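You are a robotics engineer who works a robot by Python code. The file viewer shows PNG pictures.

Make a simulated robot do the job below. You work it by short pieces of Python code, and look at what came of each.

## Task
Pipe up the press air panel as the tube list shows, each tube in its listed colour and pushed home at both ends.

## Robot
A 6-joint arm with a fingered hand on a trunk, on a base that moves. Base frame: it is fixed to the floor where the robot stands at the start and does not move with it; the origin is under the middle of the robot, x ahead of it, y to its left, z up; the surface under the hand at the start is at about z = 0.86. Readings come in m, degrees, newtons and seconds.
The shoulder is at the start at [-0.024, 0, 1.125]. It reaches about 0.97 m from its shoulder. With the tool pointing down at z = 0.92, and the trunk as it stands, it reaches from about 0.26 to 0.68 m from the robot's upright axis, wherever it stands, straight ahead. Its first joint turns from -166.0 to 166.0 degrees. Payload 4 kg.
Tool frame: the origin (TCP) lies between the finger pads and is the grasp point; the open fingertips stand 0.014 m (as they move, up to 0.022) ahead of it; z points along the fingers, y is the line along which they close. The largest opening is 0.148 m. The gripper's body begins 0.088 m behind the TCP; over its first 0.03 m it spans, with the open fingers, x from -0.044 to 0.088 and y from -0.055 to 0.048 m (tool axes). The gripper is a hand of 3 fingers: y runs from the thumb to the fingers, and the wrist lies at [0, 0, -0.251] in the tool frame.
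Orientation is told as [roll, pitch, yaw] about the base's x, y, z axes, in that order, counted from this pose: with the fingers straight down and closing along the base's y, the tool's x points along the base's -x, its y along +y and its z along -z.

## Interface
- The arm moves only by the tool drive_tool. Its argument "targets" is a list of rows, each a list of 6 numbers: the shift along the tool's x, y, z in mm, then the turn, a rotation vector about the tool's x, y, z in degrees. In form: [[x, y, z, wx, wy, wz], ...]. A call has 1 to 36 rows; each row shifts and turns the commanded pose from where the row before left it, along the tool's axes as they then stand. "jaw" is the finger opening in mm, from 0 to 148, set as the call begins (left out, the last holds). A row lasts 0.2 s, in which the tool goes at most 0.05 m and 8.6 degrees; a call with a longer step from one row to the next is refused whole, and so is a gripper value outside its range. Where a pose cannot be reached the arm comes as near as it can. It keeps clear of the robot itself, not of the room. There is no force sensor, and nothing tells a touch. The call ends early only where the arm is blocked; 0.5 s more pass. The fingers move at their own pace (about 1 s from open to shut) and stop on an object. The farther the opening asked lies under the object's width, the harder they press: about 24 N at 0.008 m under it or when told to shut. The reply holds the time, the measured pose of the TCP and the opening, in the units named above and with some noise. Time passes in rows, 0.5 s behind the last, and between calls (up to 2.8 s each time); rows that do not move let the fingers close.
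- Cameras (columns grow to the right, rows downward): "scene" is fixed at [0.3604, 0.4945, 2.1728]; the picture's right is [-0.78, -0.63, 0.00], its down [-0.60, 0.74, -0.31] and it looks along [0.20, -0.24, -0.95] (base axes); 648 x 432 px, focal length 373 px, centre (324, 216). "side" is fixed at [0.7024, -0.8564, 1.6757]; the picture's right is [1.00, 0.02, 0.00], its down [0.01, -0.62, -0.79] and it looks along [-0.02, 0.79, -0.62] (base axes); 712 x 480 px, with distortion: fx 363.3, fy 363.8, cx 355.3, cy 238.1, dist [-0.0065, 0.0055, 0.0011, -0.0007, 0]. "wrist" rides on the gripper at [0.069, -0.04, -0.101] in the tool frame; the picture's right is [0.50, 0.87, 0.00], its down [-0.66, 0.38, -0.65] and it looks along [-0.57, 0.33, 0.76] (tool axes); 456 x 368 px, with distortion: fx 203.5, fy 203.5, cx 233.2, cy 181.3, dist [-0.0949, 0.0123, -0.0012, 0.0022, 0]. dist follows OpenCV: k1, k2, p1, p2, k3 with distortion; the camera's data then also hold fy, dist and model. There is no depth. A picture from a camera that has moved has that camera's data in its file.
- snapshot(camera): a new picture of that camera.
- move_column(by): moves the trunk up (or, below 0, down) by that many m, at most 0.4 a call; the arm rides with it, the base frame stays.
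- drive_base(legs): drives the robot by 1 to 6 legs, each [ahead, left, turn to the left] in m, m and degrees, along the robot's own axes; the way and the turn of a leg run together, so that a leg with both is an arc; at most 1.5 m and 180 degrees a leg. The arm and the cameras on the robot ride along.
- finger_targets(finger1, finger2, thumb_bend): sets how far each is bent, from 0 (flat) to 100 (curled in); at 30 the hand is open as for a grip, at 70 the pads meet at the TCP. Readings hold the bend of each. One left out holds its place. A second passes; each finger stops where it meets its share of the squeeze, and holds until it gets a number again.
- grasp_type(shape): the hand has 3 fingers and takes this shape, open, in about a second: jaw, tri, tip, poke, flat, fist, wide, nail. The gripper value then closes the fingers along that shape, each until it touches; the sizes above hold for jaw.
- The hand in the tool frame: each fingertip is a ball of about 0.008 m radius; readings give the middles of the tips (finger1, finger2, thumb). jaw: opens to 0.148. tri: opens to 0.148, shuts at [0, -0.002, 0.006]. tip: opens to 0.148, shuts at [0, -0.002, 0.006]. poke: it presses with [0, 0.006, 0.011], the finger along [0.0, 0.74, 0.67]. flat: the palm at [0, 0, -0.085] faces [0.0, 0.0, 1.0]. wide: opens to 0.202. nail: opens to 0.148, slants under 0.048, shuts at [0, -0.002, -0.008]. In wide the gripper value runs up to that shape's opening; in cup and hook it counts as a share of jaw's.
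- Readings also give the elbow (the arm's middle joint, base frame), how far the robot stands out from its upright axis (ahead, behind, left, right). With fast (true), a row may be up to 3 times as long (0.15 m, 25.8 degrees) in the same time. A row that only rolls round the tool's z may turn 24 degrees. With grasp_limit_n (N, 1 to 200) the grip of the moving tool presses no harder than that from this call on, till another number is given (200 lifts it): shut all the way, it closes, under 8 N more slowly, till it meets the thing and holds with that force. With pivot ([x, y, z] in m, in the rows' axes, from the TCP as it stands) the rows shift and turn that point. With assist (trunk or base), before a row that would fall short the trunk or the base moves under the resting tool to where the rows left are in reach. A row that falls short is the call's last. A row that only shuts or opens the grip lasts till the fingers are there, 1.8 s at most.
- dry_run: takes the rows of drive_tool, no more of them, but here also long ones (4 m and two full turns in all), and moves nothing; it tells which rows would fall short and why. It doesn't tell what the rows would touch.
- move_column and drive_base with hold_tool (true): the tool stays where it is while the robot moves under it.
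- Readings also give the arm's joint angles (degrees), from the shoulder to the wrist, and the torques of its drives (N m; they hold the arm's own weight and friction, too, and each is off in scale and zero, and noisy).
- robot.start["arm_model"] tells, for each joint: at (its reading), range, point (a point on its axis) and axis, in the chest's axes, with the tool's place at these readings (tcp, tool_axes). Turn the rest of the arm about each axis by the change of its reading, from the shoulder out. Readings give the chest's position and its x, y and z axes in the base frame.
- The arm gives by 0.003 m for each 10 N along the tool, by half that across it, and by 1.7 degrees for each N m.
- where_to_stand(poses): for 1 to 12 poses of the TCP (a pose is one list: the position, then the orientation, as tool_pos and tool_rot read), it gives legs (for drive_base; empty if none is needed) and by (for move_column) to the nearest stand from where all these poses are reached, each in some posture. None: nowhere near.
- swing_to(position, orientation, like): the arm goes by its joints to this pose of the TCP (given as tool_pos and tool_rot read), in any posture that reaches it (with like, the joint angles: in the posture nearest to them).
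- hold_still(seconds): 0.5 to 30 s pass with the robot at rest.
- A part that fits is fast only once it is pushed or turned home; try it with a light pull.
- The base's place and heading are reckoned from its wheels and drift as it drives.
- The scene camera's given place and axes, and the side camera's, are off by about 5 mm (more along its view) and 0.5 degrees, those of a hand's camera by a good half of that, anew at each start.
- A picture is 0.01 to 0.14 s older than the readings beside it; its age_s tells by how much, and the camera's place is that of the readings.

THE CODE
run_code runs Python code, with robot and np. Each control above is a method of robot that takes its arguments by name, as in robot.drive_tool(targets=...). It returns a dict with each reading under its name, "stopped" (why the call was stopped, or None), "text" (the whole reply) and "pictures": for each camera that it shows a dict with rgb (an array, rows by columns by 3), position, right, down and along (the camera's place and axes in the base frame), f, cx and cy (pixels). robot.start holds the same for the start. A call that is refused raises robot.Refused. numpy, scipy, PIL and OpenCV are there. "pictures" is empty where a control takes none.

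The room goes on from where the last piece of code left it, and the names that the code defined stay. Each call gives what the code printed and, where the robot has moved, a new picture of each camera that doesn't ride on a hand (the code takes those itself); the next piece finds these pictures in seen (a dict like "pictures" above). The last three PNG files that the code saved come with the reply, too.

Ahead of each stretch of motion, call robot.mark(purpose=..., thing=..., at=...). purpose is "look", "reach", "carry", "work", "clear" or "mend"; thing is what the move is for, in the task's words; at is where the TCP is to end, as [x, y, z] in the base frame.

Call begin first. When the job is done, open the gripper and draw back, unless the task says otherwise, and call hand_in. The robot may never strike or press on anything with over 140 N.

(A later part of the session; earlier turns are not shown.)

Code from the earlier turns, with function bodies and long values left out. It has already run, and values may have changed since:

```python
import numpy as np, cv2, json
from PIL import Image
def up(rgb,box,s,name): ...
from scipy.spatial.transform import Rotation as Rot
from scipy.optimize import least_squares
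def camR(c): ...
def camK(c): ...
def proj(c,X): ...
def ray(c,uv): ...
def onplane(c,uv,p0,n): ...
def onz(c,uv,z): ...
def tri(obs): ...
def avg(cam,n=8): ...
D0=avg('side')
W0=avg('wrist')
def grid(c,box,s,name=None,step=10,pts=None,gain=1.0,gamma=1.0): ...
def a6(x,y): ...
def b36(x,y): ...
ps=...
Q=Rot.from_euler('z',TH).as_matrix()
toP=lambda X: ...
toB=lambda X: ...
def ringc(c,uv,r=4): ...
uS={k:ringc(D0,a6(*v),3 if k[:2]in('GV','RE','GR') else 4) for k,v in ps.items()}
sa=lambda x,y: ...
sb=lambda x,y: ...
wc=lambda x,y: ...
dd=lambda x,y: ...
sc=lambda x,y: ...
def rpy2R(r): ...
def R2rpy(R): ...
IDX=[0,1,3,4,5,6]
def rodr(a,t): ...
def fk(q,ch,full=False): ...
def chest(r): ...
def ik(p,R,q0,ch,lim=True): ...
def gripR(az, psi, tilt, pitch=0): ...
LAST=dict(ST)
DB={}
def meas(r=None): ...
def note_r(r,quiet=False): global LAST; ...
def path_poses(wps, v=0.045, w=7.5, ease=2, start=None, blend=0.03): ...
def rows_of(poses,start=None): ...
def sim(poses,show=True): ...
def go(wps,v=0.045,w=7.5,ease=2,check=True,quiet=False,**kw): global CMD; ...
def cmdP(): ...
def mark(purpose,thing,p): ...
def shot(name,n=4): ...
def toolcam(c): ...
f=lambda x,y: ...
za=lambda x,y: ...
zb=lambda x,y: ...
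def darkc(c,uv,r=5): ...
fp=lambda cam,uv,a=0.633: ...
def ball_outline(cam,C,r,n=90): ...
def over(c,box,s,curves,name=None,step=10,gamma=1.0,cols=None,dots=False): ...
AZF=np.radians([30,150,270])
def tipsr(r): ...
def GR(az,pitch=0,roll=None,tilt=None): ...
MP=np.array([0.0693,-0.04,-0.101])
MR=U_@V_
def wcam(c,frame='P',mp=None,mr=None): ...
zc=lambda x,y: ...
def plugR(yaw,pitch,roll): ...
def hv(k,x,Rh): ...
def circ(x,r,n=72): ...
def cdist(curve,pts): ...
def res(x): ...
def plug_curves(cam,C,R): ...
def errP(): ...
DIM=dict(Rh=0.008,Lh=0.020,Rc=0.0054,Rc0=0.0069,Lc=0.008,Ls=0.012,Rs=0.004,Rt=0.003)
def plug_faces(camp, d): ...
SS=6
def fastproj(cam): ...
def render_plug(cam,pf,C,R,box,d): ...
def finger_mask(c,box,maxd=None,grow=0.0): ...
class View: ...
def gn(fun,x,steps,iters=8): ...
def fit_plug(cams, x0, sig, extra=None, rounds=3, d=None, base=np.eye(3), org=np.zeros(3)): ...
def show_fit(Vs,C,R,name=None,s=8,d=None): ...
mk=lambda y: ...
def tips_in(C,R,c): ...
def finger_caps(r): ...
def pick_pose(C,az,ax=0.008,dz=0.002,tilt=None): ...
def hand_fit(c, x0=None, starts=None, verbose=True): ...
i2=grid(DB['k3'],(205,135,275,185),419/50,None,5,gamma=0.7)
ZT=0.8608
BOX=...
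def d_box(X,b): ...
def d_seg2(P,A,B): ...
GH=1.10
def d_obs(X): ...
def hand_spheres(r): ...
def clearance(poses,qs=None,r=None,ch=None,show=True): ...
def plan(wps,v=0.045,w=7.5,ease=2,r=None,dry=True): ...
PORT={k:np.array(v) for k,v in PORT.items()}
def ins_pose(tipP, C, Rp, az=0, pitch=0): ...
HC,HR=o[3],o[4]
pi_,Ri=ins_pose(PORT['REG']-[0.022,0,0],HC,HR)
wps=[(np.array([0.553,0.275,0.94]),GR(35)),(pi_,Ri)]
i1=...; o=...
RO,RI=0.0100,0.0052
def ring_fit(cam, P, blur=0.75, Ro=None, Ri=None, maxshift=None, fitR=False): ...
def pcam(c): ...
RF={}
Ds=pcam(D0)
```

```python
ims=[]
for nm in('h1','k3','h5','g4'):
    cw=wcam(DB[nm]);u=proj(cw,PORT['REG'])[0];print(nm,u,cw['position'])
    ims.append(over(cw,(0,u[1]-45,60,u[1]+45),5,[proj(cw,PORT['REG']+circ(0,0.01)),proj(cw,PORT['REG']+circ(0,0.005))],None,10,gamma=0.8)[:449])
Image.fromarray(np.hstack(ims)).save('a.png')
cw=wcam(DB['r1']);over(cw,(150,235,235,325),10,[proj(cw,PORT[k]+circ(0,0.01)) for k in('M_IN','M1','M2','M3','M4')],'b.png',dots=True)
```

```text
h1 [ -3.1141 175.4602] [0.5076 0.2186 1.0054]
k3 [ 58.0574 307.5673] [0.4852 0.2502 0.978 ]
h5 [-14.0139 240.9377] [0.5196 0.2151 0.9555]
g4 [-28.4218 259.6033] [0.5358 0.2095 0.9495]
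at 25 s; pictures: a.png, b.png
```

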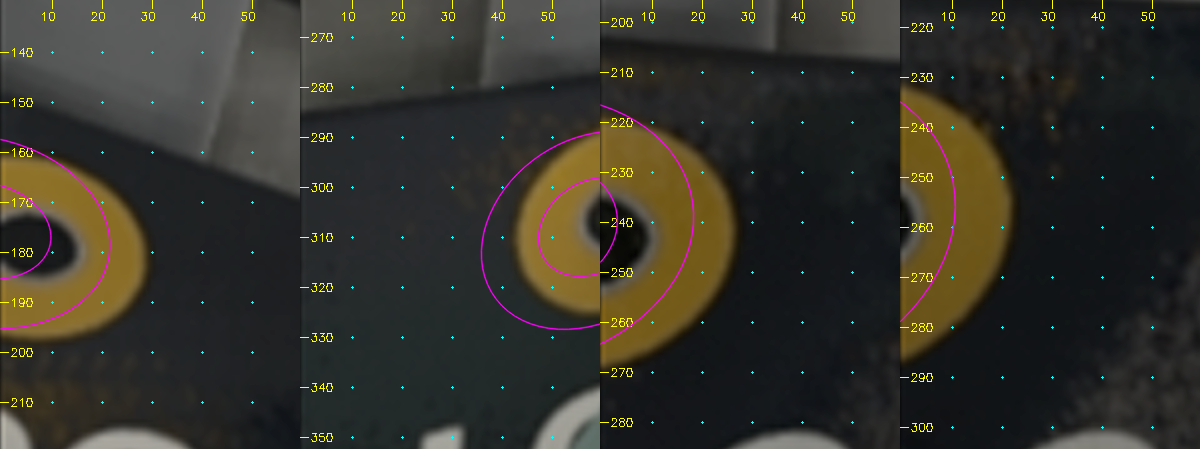

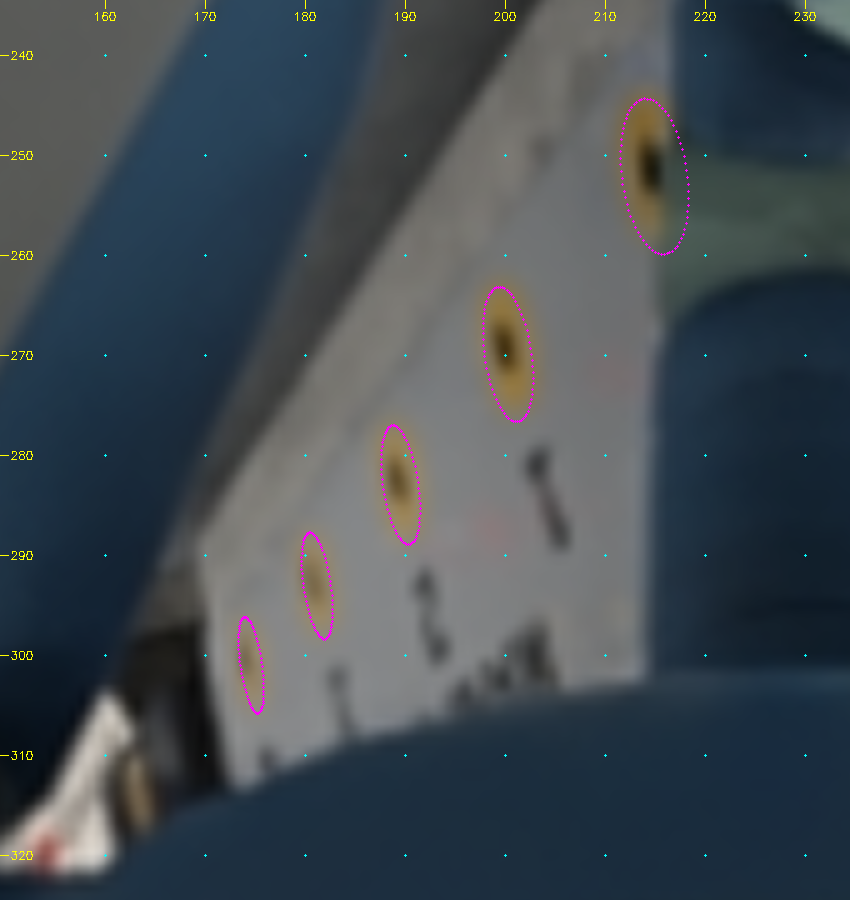

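```python
RO,RI,RH=0.0096,0.0040,0.0032
def ring_fit(cam,P,blur=0.75,ms=0.004,fitR=False,minvis=0.25):
    pf=fastproj(cam);H,Wd=cam['rgb'].shape[:2]
    v=P-cam['position'];dist=np.linalg.norm(v)
    if v@cam['along']<0.45*dist or v[0]<0.15*dist:return None
    uo=pf(P+circ(0,RO+ms,40));pad=2
    lo=np.maximum(np.floor(uo.min(0)).astype(int)-pad,1);hi=np.minimum(np.ceil(uo.max(0)).astype(int)+pad,[Wd-1,H-1])
    if (hi-lo<6).any():return None
    img=cam['rgb'][lo[1]:hi[1],lo[0]:hi[0]].astype(np.float32);box=(lo[0],lo[1],*(hi-lo));h,w=img.shape[:2]
    y=(img[...,0]+img[...,1])/2-img[...,2];use=np.ones((h,w),bool)
    if 'r' in cam:
        use=~finger_mask(cam,box,None,0.0018);yy,xx=np.mgrid[lo[1]:hi[1],lo[0]:hi[0]];use&=yy<298+((xx-232)/125.)**2*28
    if use.sum()<20:return None
    blue=abs(P[2]-1.062)<0.02
    if not blue: use&=~(cv2.dilate((y<-28).astype(np.uint8),np.ones((3,3)))>0)
    Y=np.dstack([np.maximum(y,0) if blue else y,img[...,0]*0.5])
    ss=SS if max(h,w)<40 else 3
    def A_(x):
        L=np.zeros((h*ss,w*ss),np.uint8);Pc=P+[0,x[0]*1e-3,x[1]*1e-3];dR=x[2:]*1e-3 if len(x)>2 else(0,0,0)
        for rad,l in((RO+dR[0],1),(RI+dR[1],2),(RH+dR[2],3)):
            cv2.fillPoly(L,[np.round(((pf(Pc+circ(0,rad,48))-lo+.5)*ss-.5)*16).astype(np.int32)],l,cv2.LINE_8,4)
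        A=np.dstack([cv2.resize((L==l).astype(np.float32),(w,h),interpolation=cv2.INTER_AREA) for l in range(4)])
        return cv2.GaussianBlur(A,(0,0),blur)
    def fun(x,ret=False):
        A=A_(x);M=A[use];Yu=Y[use]
        if dist>0.25: M=np.c_[M[:,0],M[:,1],M[:,2]+M[:,3]]
        col=np.linalg.solve(M.T@M+1e-3*np.eye(M.shape[1]),M.T@Yu)
        if ret:return col,M[:,1].sum()
        r=(Yu-M@col)/5;r[:,1]*=np.clip(1-M[:,0],0,1)**2
        return (r/np.sqrt(np.sqrt(1+r*r/4))).ravel()
    g=np.linspace(-ms,ms,5)*1e3*0.7
    _,i,j=min((np.sum(fun(np.array([i,j]))**2),i,j) for i in g for j in g)
    st=[0.25e-3/np.linalg.norm(pf(np.array([P+e*1e-3]))-pf(P[None]))*1e3 for e in np.eye(3)[1:]]
    x,c,r=gn(fun,[i,j]+[0,0,0]*fitR,st+[.1]*3*fitR);col,ar=fun(x,True)
    Pc=P+[0,x[0]*1e-3,x[1]*1e-3];full=abs(cv2.contourArea(pf(Pc+circ(0,RO,48)).astype(np.float32)))*(1-(RI/RO)**2)
    if col[1,0]-col[0,0]<18 or ar/full<minvis or np.abs(x[:2]).max()>ms*1.6e3:return None
    return dict(uv=pf(Pc[None])[0],P=Pc,x=x,vis=ar/full,cost=c/len(r),con=col[1,0]-col[0,0],dist=dist)
PORT['REG'][1]=0.2395;PORT['ER_IN'][1]=-0.1235;PORT['CV_P'][1]=-0.2415;PORT['CV_A'][1]=-0.2925
print(ring_fit(wcam(DB['k3']),PORT['REG'],fitR=True)['x'],ring_fit(wcam(DB['h1']),PORT['REG'],fitR=True)['x'])
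RF={}
def collect(nm,ms=0.004,show=True):
    cw=wcam(DB[nm])
    for k,Pp in PORT.items():
        f_=ring_fit(cw,Pp,ms=ms)
        if f_:
            RF[nm,k]=f_
            if show:print(nm,k,np.round(f_['x'],1),'vis %.2f cost %.2f con %d dist %.3f'%(f_['vis'],f_['cost'],f_['con'],f_['dist']))
for nm in DB: collect(nm,0.005)
for k in PORT:
    P1=onplane(Ds,a6(*ps[k]),[0.632,0,0],np.array([1.,0,0]))
    f_=ring_fit(Ds,P1,ms=0.004,blur=0.6)
    if f_:RF['side',k]=f_;print(k,np.round(f_['P'][1:]*1e3,1),end='; ')
```

```text
[-0.1401 -0.5403  0.0478  0.4216  0.2036] [ 0.8756  0.2261 -0.1484  0.4236  0.1815]
start REG [-4.4  1.3] vis 1.06 cost 0.24 con 69 dist 0.594
start M_IN [0.  2.8] vis 1.05 cost 0.13 con 55 dist 0.590
start M1 [0.7 3.7] vis 1.05 cost 0.17 con 57 dist 0.601
start M2 [1.1 4.3] vis 1.05 cost 0.17 con 61 dist 0.619
start M3 [1.6 4.5] vis 1.07 cost 0.14 con 61 dist 0.643
start M4 [2.2 4.6] vis 1.05 cost 0.19 con 68 dist 0.672
start GV_P [-0.3  0.5] vis 1.03 cost 0.30 con 32 dist 0.493
start GV_A [-0.1  0.3] vis 1.03 cost 0.19 con 28 dist 0.489
start GV_B [0.  1.6] vis 1.02 cost 0.18 con 27 dist 0.490
start EV_P [0.5 2.5] vis 1.04 cost 0.16 con 26 dist 0.512
start EV_A [0.9 2.7] vis 1.02 cost 0.18 con 33 dist 0.528
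start EV_B [1.7 2.8] vis 1.03 cost 0.19 con 32 dist 0.548
start GR_UP [-0.5 -0.8] vis 1.02 cost 0.18 con 64 dist 0.413
start GR_DN [-0.2 -0.1] vis 1.04 cost 0.15 con 69 dist 0.405
start ER_OUT [0.6 1. ] vis 1.02 cost 0.20 con 71 dist 0.440
h1 REG [0.8 0.3] vis 0.56 cost 0.31 con 74 dist 0.141
h5 REG [0.3 1.3] vis 0.38 cost 0.29 con 64 dist 0.115
g4 REG [0.8 0.6] vis 0.25 cost 0.27 con 61 dist 0.101
k3 REG [-0.3 -0.6] vis 0.73 cost 0.41 con 75 dist 0.151
r1 M_IN [ 0.4 -1. ] vis 0.62 cost 0.36 con 54 dist 0.281
r1 M1 [ 0.9 -0.8] vis 1.04 cost 0.23 con 66 dist 0.338
r1 M2 [ 0.2 -0.8] vis 1.05 cost 0.24 con 64 dist 0.398
r1 M3 [ 0.9 -0. ] vis 0.82 cost 0.17 con 56 dist 0.459
REG [234.9 941.8]; M_IN [ 75.9 942.1]; M1 [ 11.8 941.6]; M2 [-52.8 941.4]; M3 [-118.  941.]; M4 [-182.9  941.1]; PS [-332.   939.5]; GR_UP [ 220.9 1184.2]; GR_DN [ 122.5 1183.3]; ER_OUT [ -30.6 1183.6]; ER_IN [-120.6 1184. ]; CL_IN [-304.9 1182.8];
at 25 s; pictures: none, as the robot has not moved
```

```python
MP0=MP.copy();MR0=MR.copy()
PK=list(PORT);ROW={k:int(round((PORT[k][2]-0.942)/0.12)) for k in PK}
for k in('GV_P','GV_B','EV_P','EV_A','EV_B','CV_P','CV_A'):RF['side',k]=dict(uv=uS[k] if np.linalg.norm(uS[k]-a6(*ps[k]))<1 else np.array(a6(*ps[k])),vis=0.4,dist=1)
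# static plug as extra tie points
TIE={}
for grp,nms,x0 in[('pA',('h1','h2','h3'),[560,333.3,867.8,87.6,0,2]),('pB',('h5','g1'),[561.5,332.5,868,88.5,0,2]),('pC',('g4','k1'),[563.7,334.4,868.2,88,0,0])]:
    for nm in nms:
        cw=wcam(DB[nm]);x,c_,Vs,(C,R)=fit_plug([cw],x0,[3,3,3,1,1,2]);TIE[nm,grp]=(proj(cw,C)[0],C)
EXTRA_VIEW_SIG={}
def run_ba(show=True):
    views=sorted({v for v,k in list(RF)+list(TIE) if v!='side'});groups=sorted({g for v,g in TIE})
    g0=np.array([[t[1] for (v,g),t in TIE.items() if g==gg][0] for gg in groups]);b0=np.array([PORT[k][1] for k in PK])
    nV=len(views)
    def unpack(x):
        i=0;o={}
        for n,m in[('mp',3),('mr',3),('sp',3),('sr',3),('pan',3),('rowa',3),('rowz',3),('b',20),('g',3*len(groups)),('v',6*nV)]:o[n]=x[i:i+m];i+=m
        return o
    def ports(o):
        b=b0+o['b']*1e-3;rw=np.array([ROW[k] for k in PK])
        return np.c_[0.632+1e-3*(o['pan'][0]+o['rowa'][rw])+np.radians(o['pan'][1])*b,b,0.942+0.12*rw+1e-3*(o['pan'][2]+o['rowz'][rw])]
    def mount(o):return MP0+o['mp']*1e-3,MR0@Rot.from_rotvec(np.radians(o['mr'])).as_matrix()
    def adj(c,dp,dr):
        t=dict(c);t['position']=c['position']+dp*1e-3;Rr=Rot.from_rotvec(np.radians(dr)).as_matrix()
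        for k in('right','down','along'):t[k]=Rr@c[k]
        return t
    def res(x,detail=False):
        o=unpack(x);mp,mr=mount(o);PP=dict(zip(PK,ports(o)));GG=dict(zip(groups,g0+o['g'].reshape(-1,3)*1e-3));r=[];det={}
        pfs={v:fastproj(adj(wcam(DB[v],mp=mp,mr=mr),*o['v'].reshape(-1,2,3)[i])) for i,v in enumerate(views)};pfs['side']=fastproj(adj(Ds,o['sp'],o['sr']))
        for (v,k),f_ in RF.items():
            e=pfs[v](PP[k][None])[0]-f_['uv'];det[v,k]=e;r+=list(e/(0.15 if f_['vis']>0.9 else 0.3 if f_['vis']>0.6 else 0.6)/(2 if f_['dist']<0.2 else 1))
        for (v,g),(uv,_) in TIE.items():e=pfs[v](GG[g][None])[0]-uv;det[v,g]=e;r+=list(e/0.5)
        t=wcam(W0,'T',mp,mr);e2=np.array([np.cos(AZF[1]),np.sin(AZF[1]),0])
        u=proj(t,[e2*0.028+[0,0,0.006],e2*0.082+[0,0,0.006],e2*0.04+[0,0,-0.08]])
        r+=[(u[0,0]-231.9)/.5,(u[1,0]-231.95)/.5,(u[2,0]-232.7)/.6,(u[0,1]-197.3)/1.0,(u[1,1]-238.2)/1.0]
        r+=list(o['mp']/2.5)+list(o['mr']/0.3)+list(o['sp']/6)+list(o['sr']/0.5)+list(o['rowa']/0.7)+list(o['rowz']/0.3)+list(o['b']/30)+list((o['v'].reshape(-1,6)/[.3,.3,.3,.07,.07,.07]).ravel())
        B=lambda k:PP[k][1]*1e3
        r+=[(B(a)-2*B(b_)+B(c_))/0.1 for a,b_,c_ in[('M_IN','M1','M2'),('M1','M2','M3'),('M2','M3','M4'),('GV_P','GV_A','GV_B'),('EV_P','EV_A','EV_B')]]
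        r+=[(B('GV_P')-B('GV_A')-B(a)+B(b_))/0.2 for a,b_ in[('EV_P','EV_A'),('CV_P','CV_A')]]
        return det if detail else np.array(r)
    s=least_squares(res,np.zeros(41+3*len(groups)+6*nV),loss='soft_l1',f_scale=2,diff_step=None,x_scale=1.0)
    o=unpack(s.x);cov=np.linalg.pinv(s.jac.T@s.jac);sd=unpack(np.sqrt(np.diag(cov)))
    if show:
        print('cost',round(s.cost,1),'n',len(s.fun))
        for n in('mp','mr','sp','sr','pan','rowa','rowz'):print(n,np.round(o[n],2),'+-',np.round(sd[n],2))
        print('views',np.round(np.abs(o['v'].reshape(-1,6)).max(0),2));print({k:np.round(e,1).tolist() for k,e in res(s.x,True).items() if np.abs(e).max()>0.6})
        print({k:np.round(p*1e3,1).tolist()+[round(float(q),1)] for k,p,q in zip(PK,ports(o),sd['b'])});print(g0+o['g'].reshape(-1,3)*1e-3)
    return mount(o),dict(zip(PK,ports(o))),adj(Ds,o['sp'],o['sr'])
(mp,mr),PP,Dadj=run_ba()
```

```text
cost 13.8 n 208
mp [ 1.68 -0.5  -1.32] +- [0.74 0.42 0.72]
mr [ 0.22 -0.2   0.01] +- [0.09 0.09 0.17]
sp [ 3.15 -0.07 -4.75] +- [4.05 2.92 2.46]
sr [ 0.05 -0.35  0.38] +- [0.1  0.15 0.17]
pan [-0.52 -0.18  0.36] +- [0.8  0.18 0.72]
rowa [-0.05 -0.09  0.13] +- [0.49 0.47 0.52]
rowz [-0.11  0.04  0.07] +- [0.27 0.28 0.27]
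views [0.23 0.07 0.3  0.03 0.04 0.03]
{('h1', 'REG'): [-0.8, 0.2], ('h5', 'REG'): [0.4, -1.1], ('g4', 'REG'): [-0.2, -0.7]}
{'REG': [630.7, 238.8, 942.3, 0.7], 'M_IN': [631.2, 79.1, 942.3, 0.9], 'M1': [631.4, 14.1, 942.3, 1.0], 'M2': [631.6, -50.9, 942.3, 1.1], 'M3': [631.8, -115.9, 942.3, 1.2], 'M4': [632.0, -180.9, 942.3, 1.4], 'PS': [632.5, -331.2, 942.3, 1.7], 'GV_P': [630.8, 207.0, 1062.4, 0.7], 'GV_A': [630.9, 159.0, 1062.4, 0.7], 'GV_B': [631.1, 111.0, 1062.4, 0.8], 'EV_P': [631.4, -3.0, 1062.4, 1.0], 'EV_A': [631.6, -50.9, 1062.4, 1.1], 'EV_B': [631.7, -98.8, 1062.4, 1.2], 'CV_P': [632.1, -238.3, 1062.4, 2.6], 'CV_A': [632.3, -286.3, 1062.4, 2.6], 'GR_UP': [630.9, 229.1, 1182.4, 0.6], 'GR_DN': [631.2, 128.9, 1182.4, 0.8], 'ER_OUT': [631.7, -25.7, 1182.4, 1.1], 'ER_IN': [632.0, -115.4, 1182.4, 1.7], 'CL_IN': [632.5, -301.5, 1182.4, 1.9]}
[[0.5582 0.3323 0.8678]
 [0.5602 0.3332 0.8669]
 [0.5624 0.3347 0.8678]]
at 25 s; pictures: none, as the robot has not moved
```

```python
MP,MR=mp,mr;PORT=PP
DIM.update(Rs=0.003,Ls=0.013)
sets=[(('h1','h2','h3'),[558.2,332.3,867.8,87.6,0,1]),(('g4','k1'),[562.4,334.7,867.8,88,0,0]),(('h5','g1'),[560.2,333,867.4,88,0,0])]
keys=list(DIM)
for it in range(2):
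    VV=[];xs=[]
    for nms,x0 in sets:
        x,c_,Vs,_=fit_plug([wcam(DB[k]) for k in nms],x0,[3,3,3,5,0.5,3]);VV.append(Vs);xs.append(x)
    y0=np.r_[np.concatenate(xs),[DIM[k]*1e3 for k in keys]]
    def fun(y):
        d=dict(zip(keys,y[18:]*1e-3));r=[(y-y0)*0.5,y[[4,10,16]]*6]
        for i,Vs in enumerate(VV):r+=[V.res(y[6*i:6*i+3]*1e-3,plugR(*y[6*i+3:6*i+6]),d) for V in Vs]
        return np.concatenate(r)
    y,c_,_=gn(fun,y0,[.25,.25,.25,1,1,2.5]*3+[.2]*8,8);DIM=dict(zip(keys,y[18:]*1e-3));print(np.round(y[:18].reshape(3,6),1),dict(zip(keys,np.round(y[18:],2).tolist())))
i1=show_fit(VV[1],y[6:9]*1e-3,plugR(*y[9:12]))
o=hand_fit(DB['k3']);i2=show_fit(*o[2:]);o=hand_fit(DB['r1']);i3=show_fit(*o[2:])
Image.fromarray(np.vstack([i1,np.hstack([i2,i3])])).save('a.png')
```

```text
[[558.2 332.6 867.8  88.3   0.1   3.6]
 [562.4 335.1 867.9  89.1   0.5   0.1]
 [560.7 333.8 867.1  88.9   1.2   3.9]] {'Rh': 7.88, 'Lh': 19.9, 'Rc': 5.41, 'Rc0': 6.21, 'Lc': 8.29, 'Ls': 12.69, 'Rs': 2.68, 'Rt': 2.19}
[[558.2 332.6 867.8  88.1   0.3   2.8]
 [562.3 334.9 868.   89.4   0.6   1. ]
 [560.6 333.6 867.1  88.8   1.2   2.9]] {'Rh': 7.88, 'Lh': 19.9, 'Rc': 5.41, 'Rc0': 6.21, 'Lc': 8.29, 'Ls': 12.69, 'Rs': 2.68, 'Rt': 2.19}
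0.309 [-8.  -0.7 -4.2  5.5  1.8  9.3] tip [23.9  2.4 -3.2]
0.31 [-7.7 -0.8 -4.5  5.9  2.3  9.1] tip [24.1  2.4 -3.2]
0.311 [-7.8 -0.8 -4.4  5.5  2.   9.1] tip [24.   2.3 -3.3]
0.313 [-7.8 -0.8 -4.3  5.5  1.8  9.2] tip [24.   2.3 -3.3]
0.264 [-9.1 -0.5 -4.   4.9  1.   7.3] tip [22.7  2.3 -3.5]
0.265 [-9.  -0.4 -4.1  5.6  1.6  8.4] tip [22.8  2.7 -3.2]
0.266 [-9.  -0.5 -4.   5.8  1.9  7.6] tip [22.8  2.8 -2.9]
0.266 [-8.6 -0.7 -4.4  6.3  2.5  7.6] tip [23.2  2.8 -3. ]
at 25 s; pictures: a.png
```

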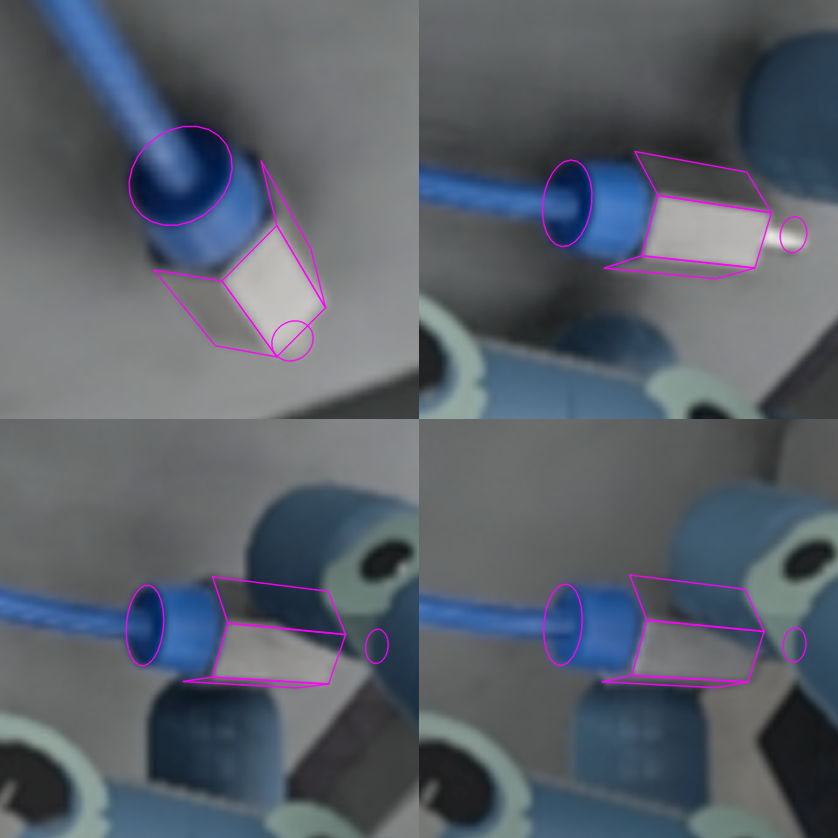

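```python
LT=DIM['Lh']+DIM['Ls']
def measP(r=None):
    p,R=meas(r);return toP(p),Q.T@R
def tip_now(C,Rp,r=None):
    p,R=measP(r);d=R@Rp[:,0]
    return p+R@(C+Rp[:,0]*LT),np.degrees(np.arctan2(d[1],d[0])),np.degrees(np.arcsin(d[2]))
def report(port,C,Rp):
    t,y,pt=tip_now(C,Rp);print('tip-port mm',np.round((t-PORT[port])*1e3,1),'yaw %.1f pitch %.1f'%(y,pt),'tips',np.round(np.array(LAST['fingertips'][:2])*1e3,1).tolist())
    return t-PORT[port]
HC,HR=o[3],o[4]
mark('work','blue tube: push plug into REGULATOR OUT',ins_pose(PORT['REG']+[0.0127,0,0],HC,HR)[0])
pi_,Ri=ins_pose(PORT['REG']-[0.004,0,0],HC,HR)
r=go([(pi_-errP(),Ri)],v=0.012);e=report('REG',HC,HR);print(r['joint torques'])
c=shot('r2',6);o=hand_fit(c,x0=o[1]);report('REG',o[3],o[4])
cw=wcam(c);over(cw,(190,110,330,220),7,[proj(cw,PORT['REG']+circ(0,RO))],'a.png',gamma=0.7,dots=True)
```

```text
t 25.7 stop None P [0.5946 0.2398 0.9536] err mm [-1.4 -0.2 -0.3] deg [ 0.01  0.3  -0.05] open 0.0418 bend [65.0, 65.0, 100.0] q [-59.9, 38.0, 0.0, 88.8, -34.7, 32.8, 55.6]
tip-port mm [-5.1  0.6 -0.2] yaw -0.1 pitch -0.3 tips [[13.6, 3.0, 10.2], [-13.6, 4.4, 10.3]]
[-1.57, -19.51, -1.16, -6.5, -0.24, -0.36, 0.21]
0.275 [-9.  -0.6 -3.8  6.2  3.1  5.4] tip [22.7  2.9 -2. ]
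tip-port mm [-5.   1.2  1.3] yaw 1.2 pitch 1.8 tips [[13.6, 3.0, 10.2], [-13.6, 4.4, 10.3]]
at 26 s; pictures: scene, side, a.png
```

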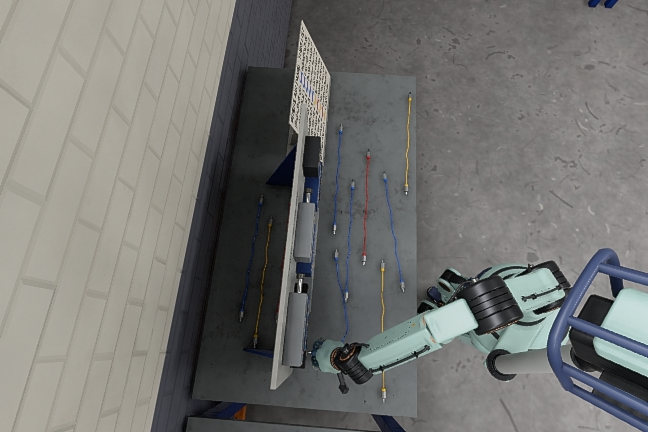

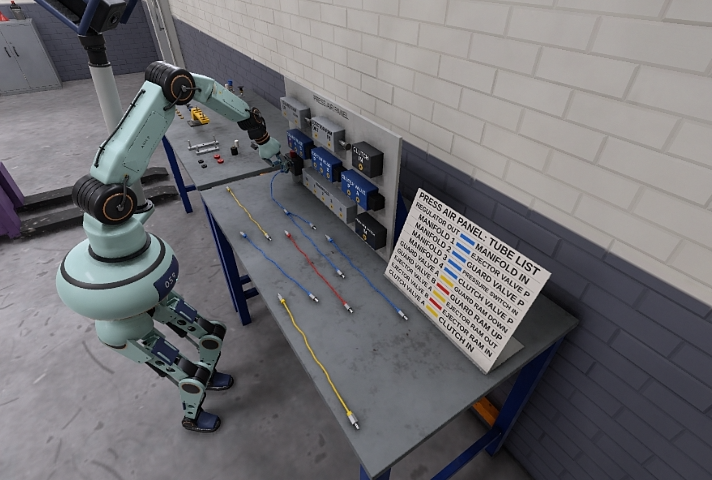

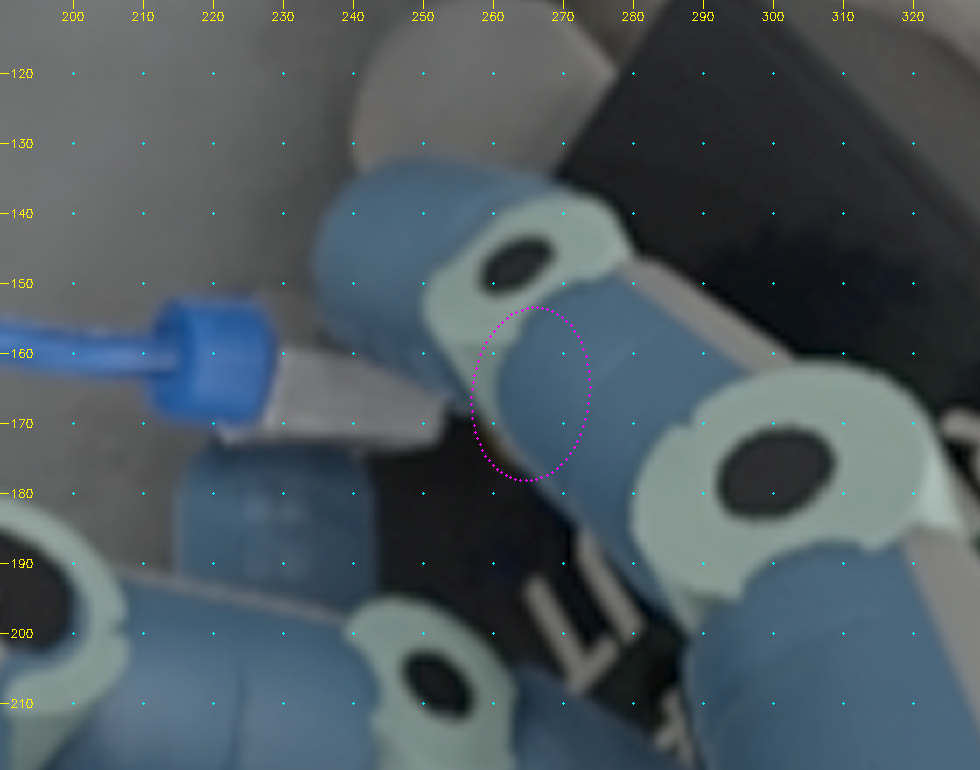

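```python
p,R=cmdP()
go([(p+[0.003,-0.0008,-0.0003],R),(p+[0.0102,-0.0008,-0.0003],R)],v=0.004,ease=1);report('REG',HC,HR);print(LAST['joint torques'])
c=shot('r3',6);o=hand_fit(c,x0=o[1]);report('REG',o[3],o[4])
def zoomp(nm,port,box=(195,125,295,205),s=6):
    cw=wcam(DB[nm]);return over(cw,box,s,[proj(cw,PORT[port]+circ(0,RO,40))],None,gamma=0.7,dots=True)
Image.fromarray(np.hstack([zoomp('r2','REG'),zoomp('r3','REG')])).save('a.png')
```

```text
t 27.0 stop None P [0.6059 0.2379 0.9533] err mm [-0.3 -1.3 -0.3] deg [ 0.01  0.3  -0.05] open 0.0425 bend [66.0, 65.0, 100.0] q [-59.5, 39.2, 0.0, 86.3, -33.2, 33.7, 53.7]
tip-port mm [ 6.2 -1.2 -0.5] yaw -0.1 pitch -0.3 tips [[13.1, -0.3, 9.8], [-13.7, 4.4, 10.0]]
[-1.19, -19.97, -1.23, -8.0, -0.42, -0.71, 0.16]
0.363 [-13.3  -0.5  -3.3   4.5  -2.2   7.9] tip [18.5  2.  -4.5]
tip-port mm [ 2.  -1.1 -1.5] yaw -0.5 pitch -3.5 tips [[13.1, -0.3, 9.8], [-13.7, 4.4, 10.0]]
at 27 s; pictures: scene, side, a.png
```

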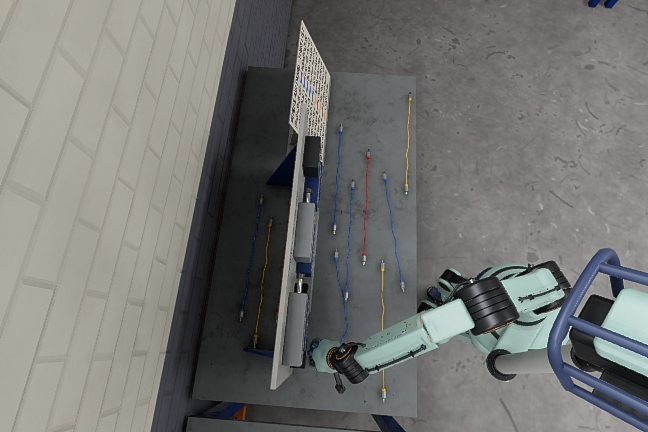

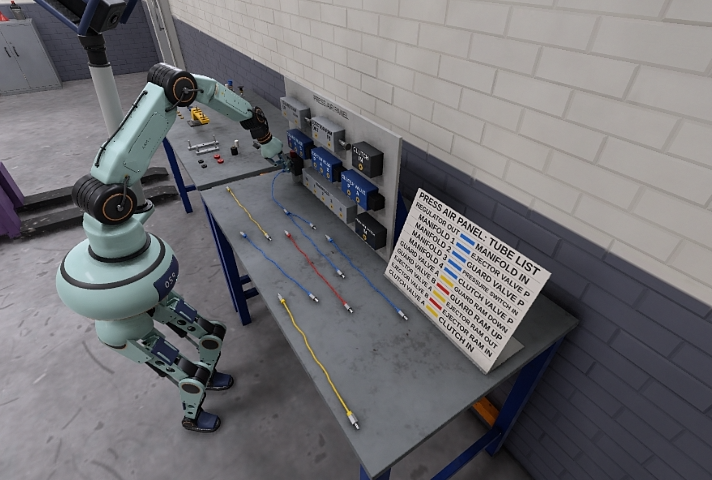

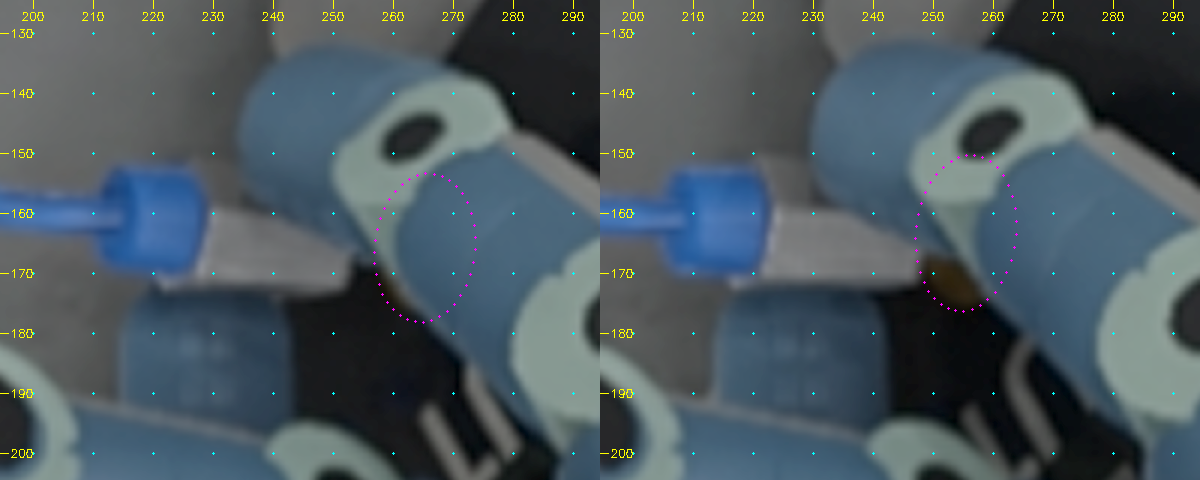

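```python
p,R=cmdP()
go([(p+[0.005,0.0008,0.0003],R)],v=0.003,ease=1);report('REG',HC,HR);print(LAST['joint torques'])
c=shot('r4',6);o=hand_fit(c,x0=o[1]);report('REG',o[3],o[4])
Image.fromarray(np.hstack([zoomp('r3','REG'),zoomp('r4','REG')])).save('a.png')
```

```text
t 27.9 stop None P [0.6106 0.2398 0.955 ] err mm [-0.6 -0.2  1.1] deg [ 0.1   0.19 -0.05] open 0.0423 bend [67.0, 65.0, 100.0] q [-59.3, 39.7, 0.0, 85.0, -32.7, 34.2, 52.9]
tip-port mm [10.9  0.7  1.3] yaw -0.1 pitch -0.2 tips [[12.0, 0.4, 9.2], [-13.5, 4.2, 9.8]]
[-0.88, -19.38, -1.24, -7.43, -0.41, -0.6, 0.18]
0.531 [-13.6  -0.   -4.1  -1.1 -10.2   0.6] tip [17.8 -0.7 -9.8]
tip-port mm [ 5.6 -1.9 -5. ] yaw -6.1 pitch -11.4 tips [[12.0, 0.4, 9.2], [-13.5, 4.2, 9.8]]
at 28 s; pictures: scene, side, a.png
```

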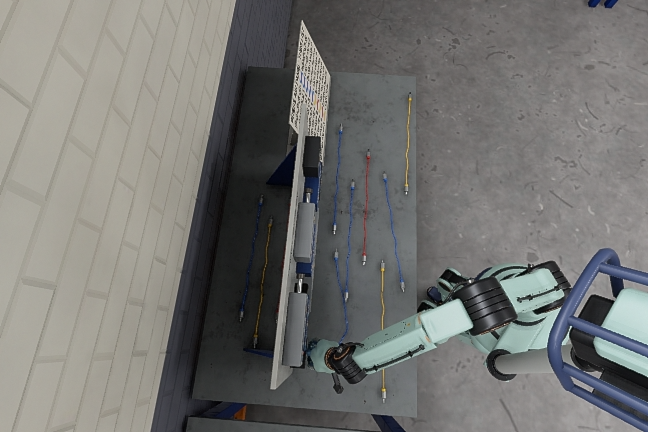

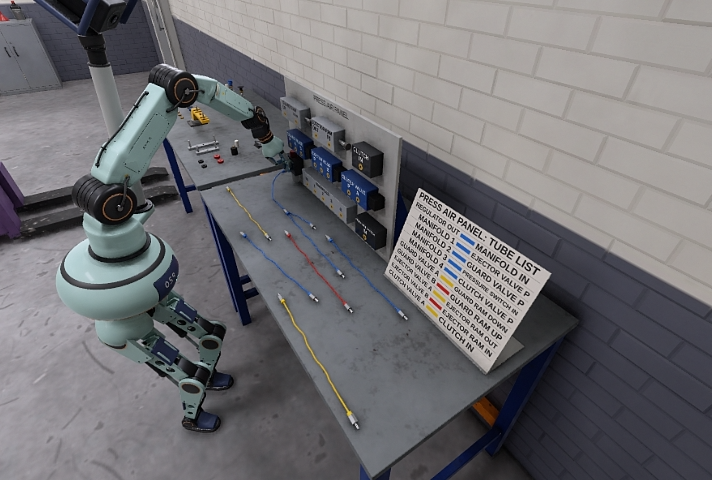

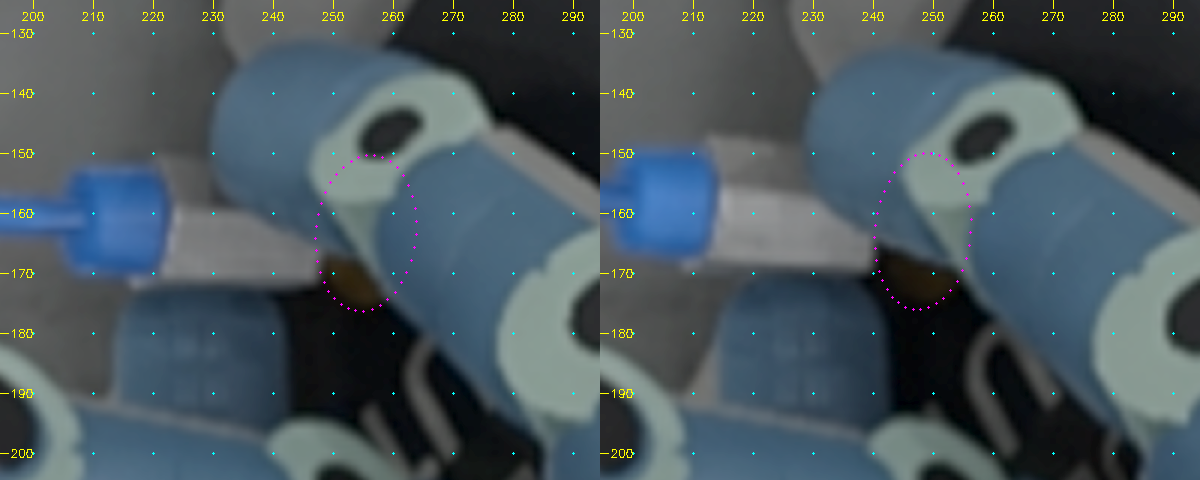

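```python
o=hand_fit(DB['r4'],starts=[[dx,0,-4,yw,pt,8] for dx in(-18,-20) for yw,pt in((5,0),(0,-5),(8,4))]);report('REG',o[3],o[4])
i1=show_fit(*o[2:]);cw=wcam(DB['r4'])
i2=over(cw,(190,135,270,190),419/55,[proj(cw,PORT['REG']+circ(0,RO,40)),proj(cw,PORT['REG']+circ(0,RH,20))],None,5,gamma=0.55,dots=True)
Image.fromarray(np.hstack([i1,i2[:419]])).save('a.png')
def force_est(r1,r0):
    _,_,pts,axs=fk(r1['joint angles'],chest(r1),True);x=meas(r1)[0]
    J=np.cross(axs,x-pts);dt=(np.array(r1['joint torques'])-r0['joint torques'])[IDX];w=1/np.array([.5,.7,.5,.15,.15,.1])
    return toP(np.linalg.lstsq(J*w[:,None],dt*w,rcond=None)[0])
for a,b in[('r3','r2'),('r4','r2'),('k2','k1'),('g2','g1'),('h4','h3')]:print(a,'push N',np.round(force_est(DB[a]['r'],DB[b]['r']),1))
f_=ring_fit(cw,PORT['REG'],ms=0.002,minvis=0.05);print(f_ and f_['x'])
```

```text
0.336 [-18.   -2.3  -7.1   8.    3.4   4.5] tip [13.6  2.2 -5.2]
0.338 [-17.8  -2.5  -7.3   8.6   3.4   4.9] tip [13.8  2.3 -5.4]
0.339 [-17.5  -2.7  -7.6   8.7   3.8   4.8] tip [14.1  2.2 -5.5]
0.339 [-17.4  -2.6  -7.6   8.6   3.5   5.3] tip [14.2  2.1 -5.6]
tip-port mm [ 1.7  1.4 -0.2] yaw 3.0 pitch 2.2 tips [[12.0, 0.4, 9.2], [-13.5, 4.2, 9.8]]
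r3 push N [2.3 0.1 0.5]
r4 push N [ 2.2 -0.2 -0.5]
k2 push N [-0.1 -1.9 -9.1]
g2 push N [ 0.6  1.2 -3.5]
h4 push N [ 1.4  0.9 -1.2]
None
at 28 s; pictures: a.png
```

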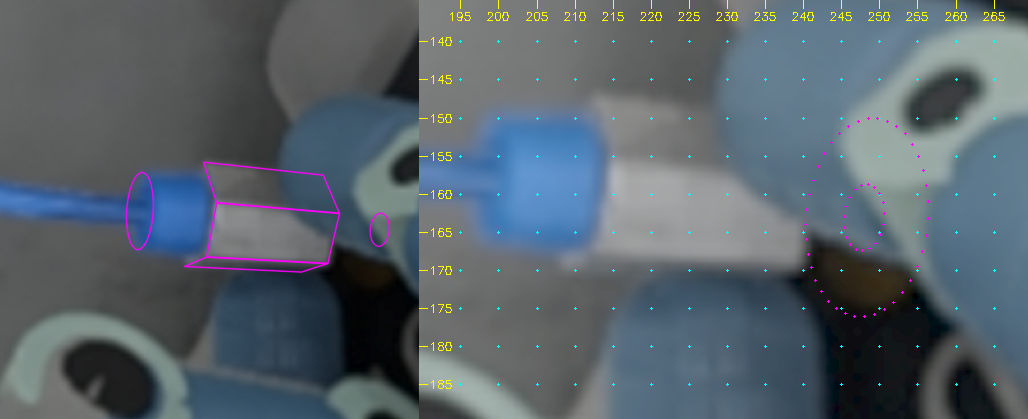

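```python
p,R=cmdP();t,_,_=tip_now(o[3],o[4]);Cw=measP()[0]+measP()[1]@o[3];print(Cw)
dz=0.8695-Cw[2]
wps=[(p+[-0.022,0,-0.002],R),(p+[-0.032,0,dz+0.012],R),(p+[-0.032,0,dz],R)]
mark('mend','blue tube: set the plug down to grip it firmly',wps[-1][0])
if plan(wps,v=[0.02,0.03,0.012]):
    go(wps,v=[0.02,0.03,0.012]);print(LAST['fingertips'])
    c=shot('m0',4)
    r=note_r(robot.finger_targets(finger1=61,finger2=61));print(r['fingertips'])
    c=shot('m1',6)
    Image.fromarray(np.hstack([grid(DB[k],(160,110,295,215),4.4,None,10,gamma=0.8) for k in('m0','m1')])).save('a.png')
```

```text
[0.5999 0.2385 0.9408]
n 7 maxerr 0.0 qmin [-60.  39.   0.  86. -46.  25.  54.] qmax [-60.  43.   0.  93. -33.  34.  69.] dq [0. 2. 0. 3. 4. 3. 4.]
clear mm: {'finger-reg': (5, 0), 'finger-knob': (13, 0), 'hand-mid': (20, 0), 'finger-table': (6, 6)}
t 29.7 stop None P [0.5771 0.2386 0.8827] err mm [-2.  -1.4  0.1] deg [ 0.09  0.09 -0.05] open 0.0424 bend [70.0, 69.0, 100.0] q [-60.0, 43.1, 0.0, 93.3, -46.0, 25.4, 68.6]
[[0.0067, 0.0003, 0.0085], [-0.0067, 0.0033, 0.0091], [-0.0007, 0.0274, -0.0408]]
t 31.0 stop None P [0.5771 0.2386 0.883 ] err mm [-2.  -1.4  0.4] deg [-0.1   0.21 -0.05] open 0.0385 bend [61.0, 61.0, 100.0] q [-60.0, 43.0, 0.0, 93.4, -46.0, 25.4, 68.6]
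[[0.0211, 0.0116, 0.0056], [-0.0205, 0.0126, 0.0063], [0.0001, 0.0282, -0.0401]]
at 31 s; pictures: scene, side, a.png
```

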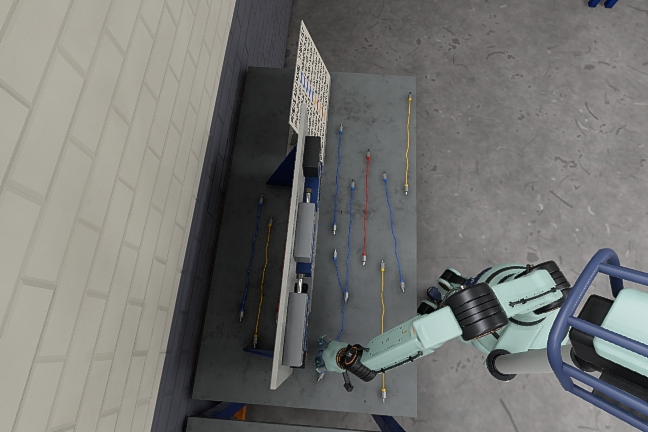

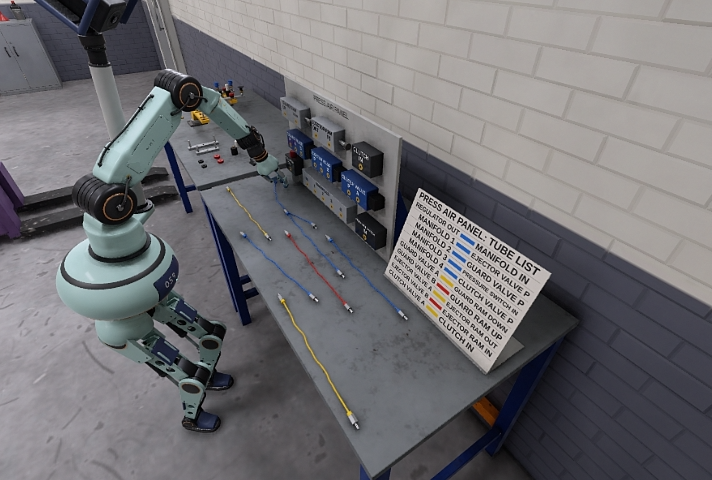

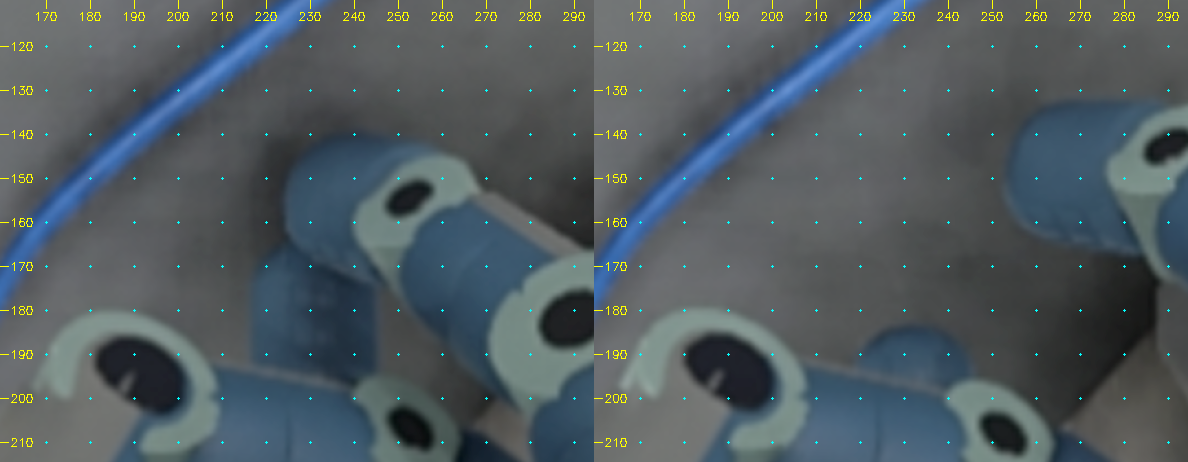

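```python
cw=wcam(DB['m1']);grid(cw,(0,0,456,368),2,'a.png',20)
S1=avg('scene',4);grid(S1,(295,240,395,410),5,'b.png',gamma=0.8)
```

```text
at 31 s; pictures: a.png, b.png
```

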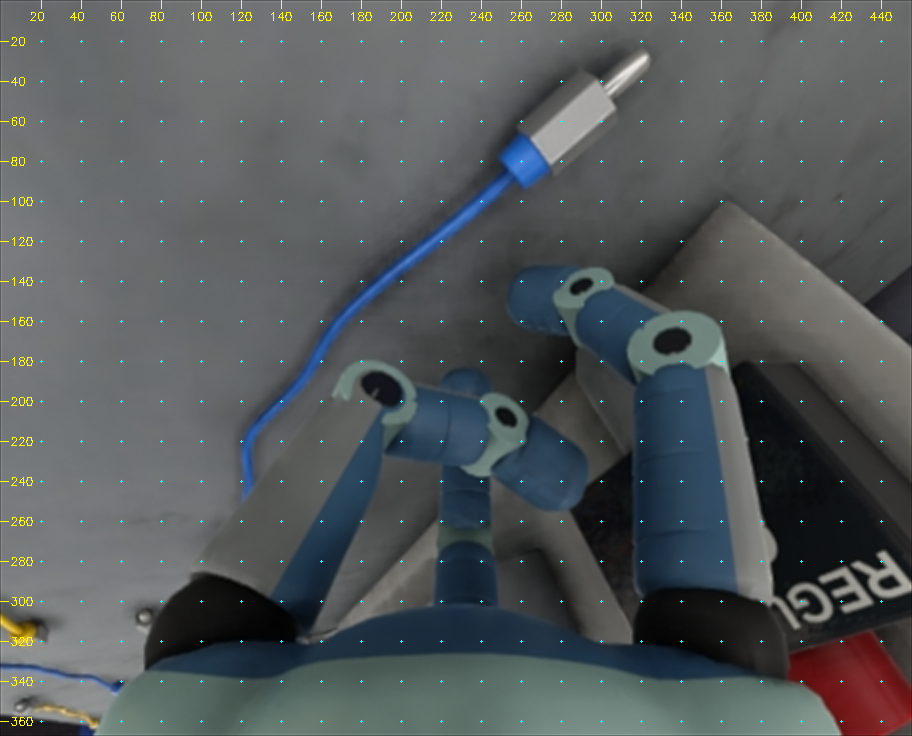

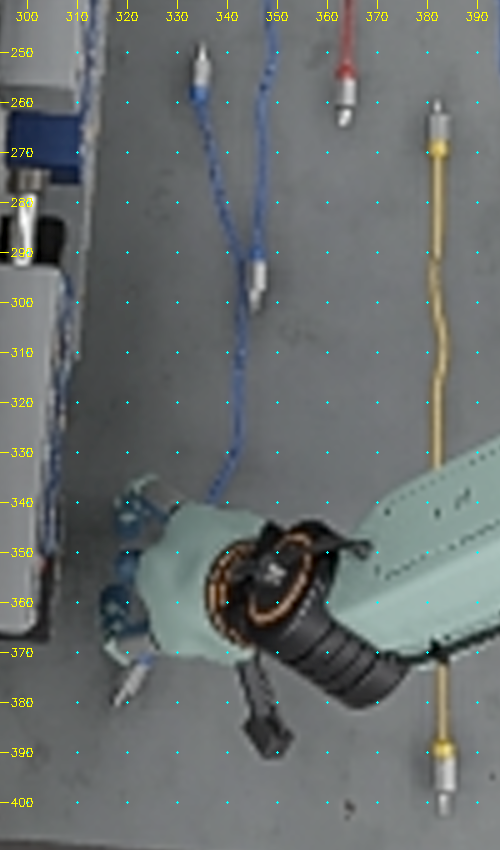

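```python
cw=wcam(DB['m1']);A_=onz(cw,(268,73),0.8679);B_=onz(cw,(323,28),0.8679);az=np.degrees(np.arctan2(*(B_-A_)[[1,0]]));print(A_,B_,az,np.linalg.norm(B_-A_))
best=min((fit_plug([cw],np.r_[A_*1e3,az,0,ro],[3,3,.2,5,1,30]) for ro in(0,20,40)),key=lambda t:t[1]);x,c_,Vs,(C,R)=best;print(x,c_)
keys=list(DIM);y0=np.r_[x,[DIM[k]*1e3 for k in keys]]
y,c_,_=gn(lambda y:np.concatenate([Vs[0].res(y[:3]*1e-3,plugR(*y[3:6]),dict(zip(keys,y[6:]*1e-3))),(y-y0)*np.r_[.3,.3,30,.3,5,.1,[.3]*8]]),y0,[.25,.25,.25,1,1,2.5]+[.2]*8,10);print(y[:6],dict(zip(keys,np.round(y[6:],2).tolist())))
Image.fromarray(np.hstack([show_fit(Vs,C,R),grid(cw,(240,15,335,110),419/95,None,0)[:419],grid(cw,(293,18,333,58),419/40,None,0)[:419]])).save('a.png')
```

```text
[0.5753 0.298  0.8679] [0.5911 0.3274 0.8679] 61.72031283583891 0.03337282560361458
[575.6515 296.7818 868.3182  65.4584   1.5583  -3.4323] 0.29245571094931677
[575.8823 296.9099 868.2464  65.3963   1.5565  -3.9756] {'Rh': 7.99, 'Lh': 19.54, 'Rc': 5.72, 'Rc0': 6.07, 'Lc': 8.43, 'Ls': 12.85, 'Rs': 3.19, 'Rt': 2.07}
at 31 s; pictures: a.png
```

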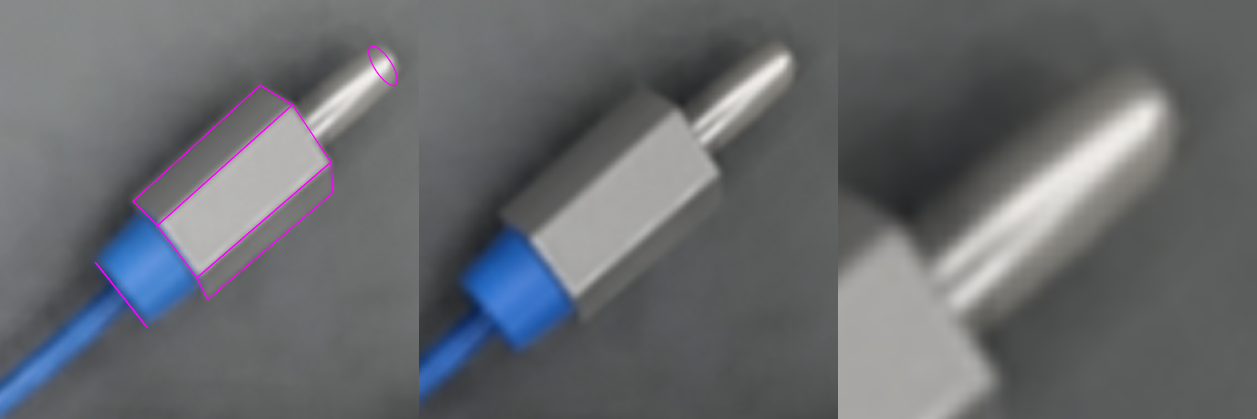

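```python
DIM=dict(Rh=0.0079,Lh=0.0198,Rc=0.0055,Rc0=0.0062,Lc=0.0083,Ls=0.013,Rs=0.0029,Rt=0.0021);LT=0.034
GP=np.array([0,0.009,0.006])
pp,Rp=pick_pose([0.5757,0.2968,0.868],65,ax=0.008,dz=0.0015);print(pp)
mark('mend','blue tube, left plug: grip anew',pp)
p,R=cmdP();e0=np.array([0.0,-0.0005,-0.0003])
wps=[(p+[-0.012,0.012,0.02],GR(8)),(pp-e0+[-0.003,0,0.024],Rp),(pp-e0,Rp)];v=[0.03,0.03,0.012]
if plan(wps,v):
    r=go(wps,v);print(r['fingertips'],r['joint torques'])
    c=shot('n1',4)
    x,c_,Vs,(C,R)=fit_plug([wcam(c)],[575.7,296.8,868,65,0,0],[3,3,.3,10,2,20]);print(x,c_,tips_in(C,plugR(x[3],0,0),c).tolist())
    Image.fromarray(np.hstack([show_fit(Vs,C,R),grid(c,(170,100,310,240),3,None,0,gamma=0.8)[:419]])).save('a.png')
```

```text
[0.5746 0.2944 0.8711]
n 14 maxerr 0.0 qmin [-60.  39.   0.  86. -46.  15. -70.] qmax [-53.  47.   0.  98.  27.  29.  67.] dq [ 1.  2.  0.  3. 14.  4. 20.]
clear mm: {'finger-table': (2, 13), 'finger-reg': (4, 13), 'hand-reg': (27, 13)}
t 34.1 stop None P [0.5739 0.2937 0.8714] err mm [-0.7 -1.2 -0. ] deg [-0.04 -0.09  0.1 ] open 0.0366 bend [61.0, 61.0, 100.0] q [-53.0, 47.1, 0.0, 85.6, 26.7, 27.9, -69.9]
[[0.0222, 0.0116, 0.0063], [-0.0212, 0.0131, 0.0061], [-0.0004, 0.0285, -0.0377]] [-1.74, -20.88, -1.22, -6.09, 0.31, -0.23, 0.12]
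[574.7248 296.9201 867.6738  63.6824  -0.0645  -3.6884] 0.18550364226705862 [[9.3, 21.9, 2.9], [11.7, -21.5, 3.8], [6.6, -0.7, 49.9]]
at 34 s; pictures: scene, side, a.png
```

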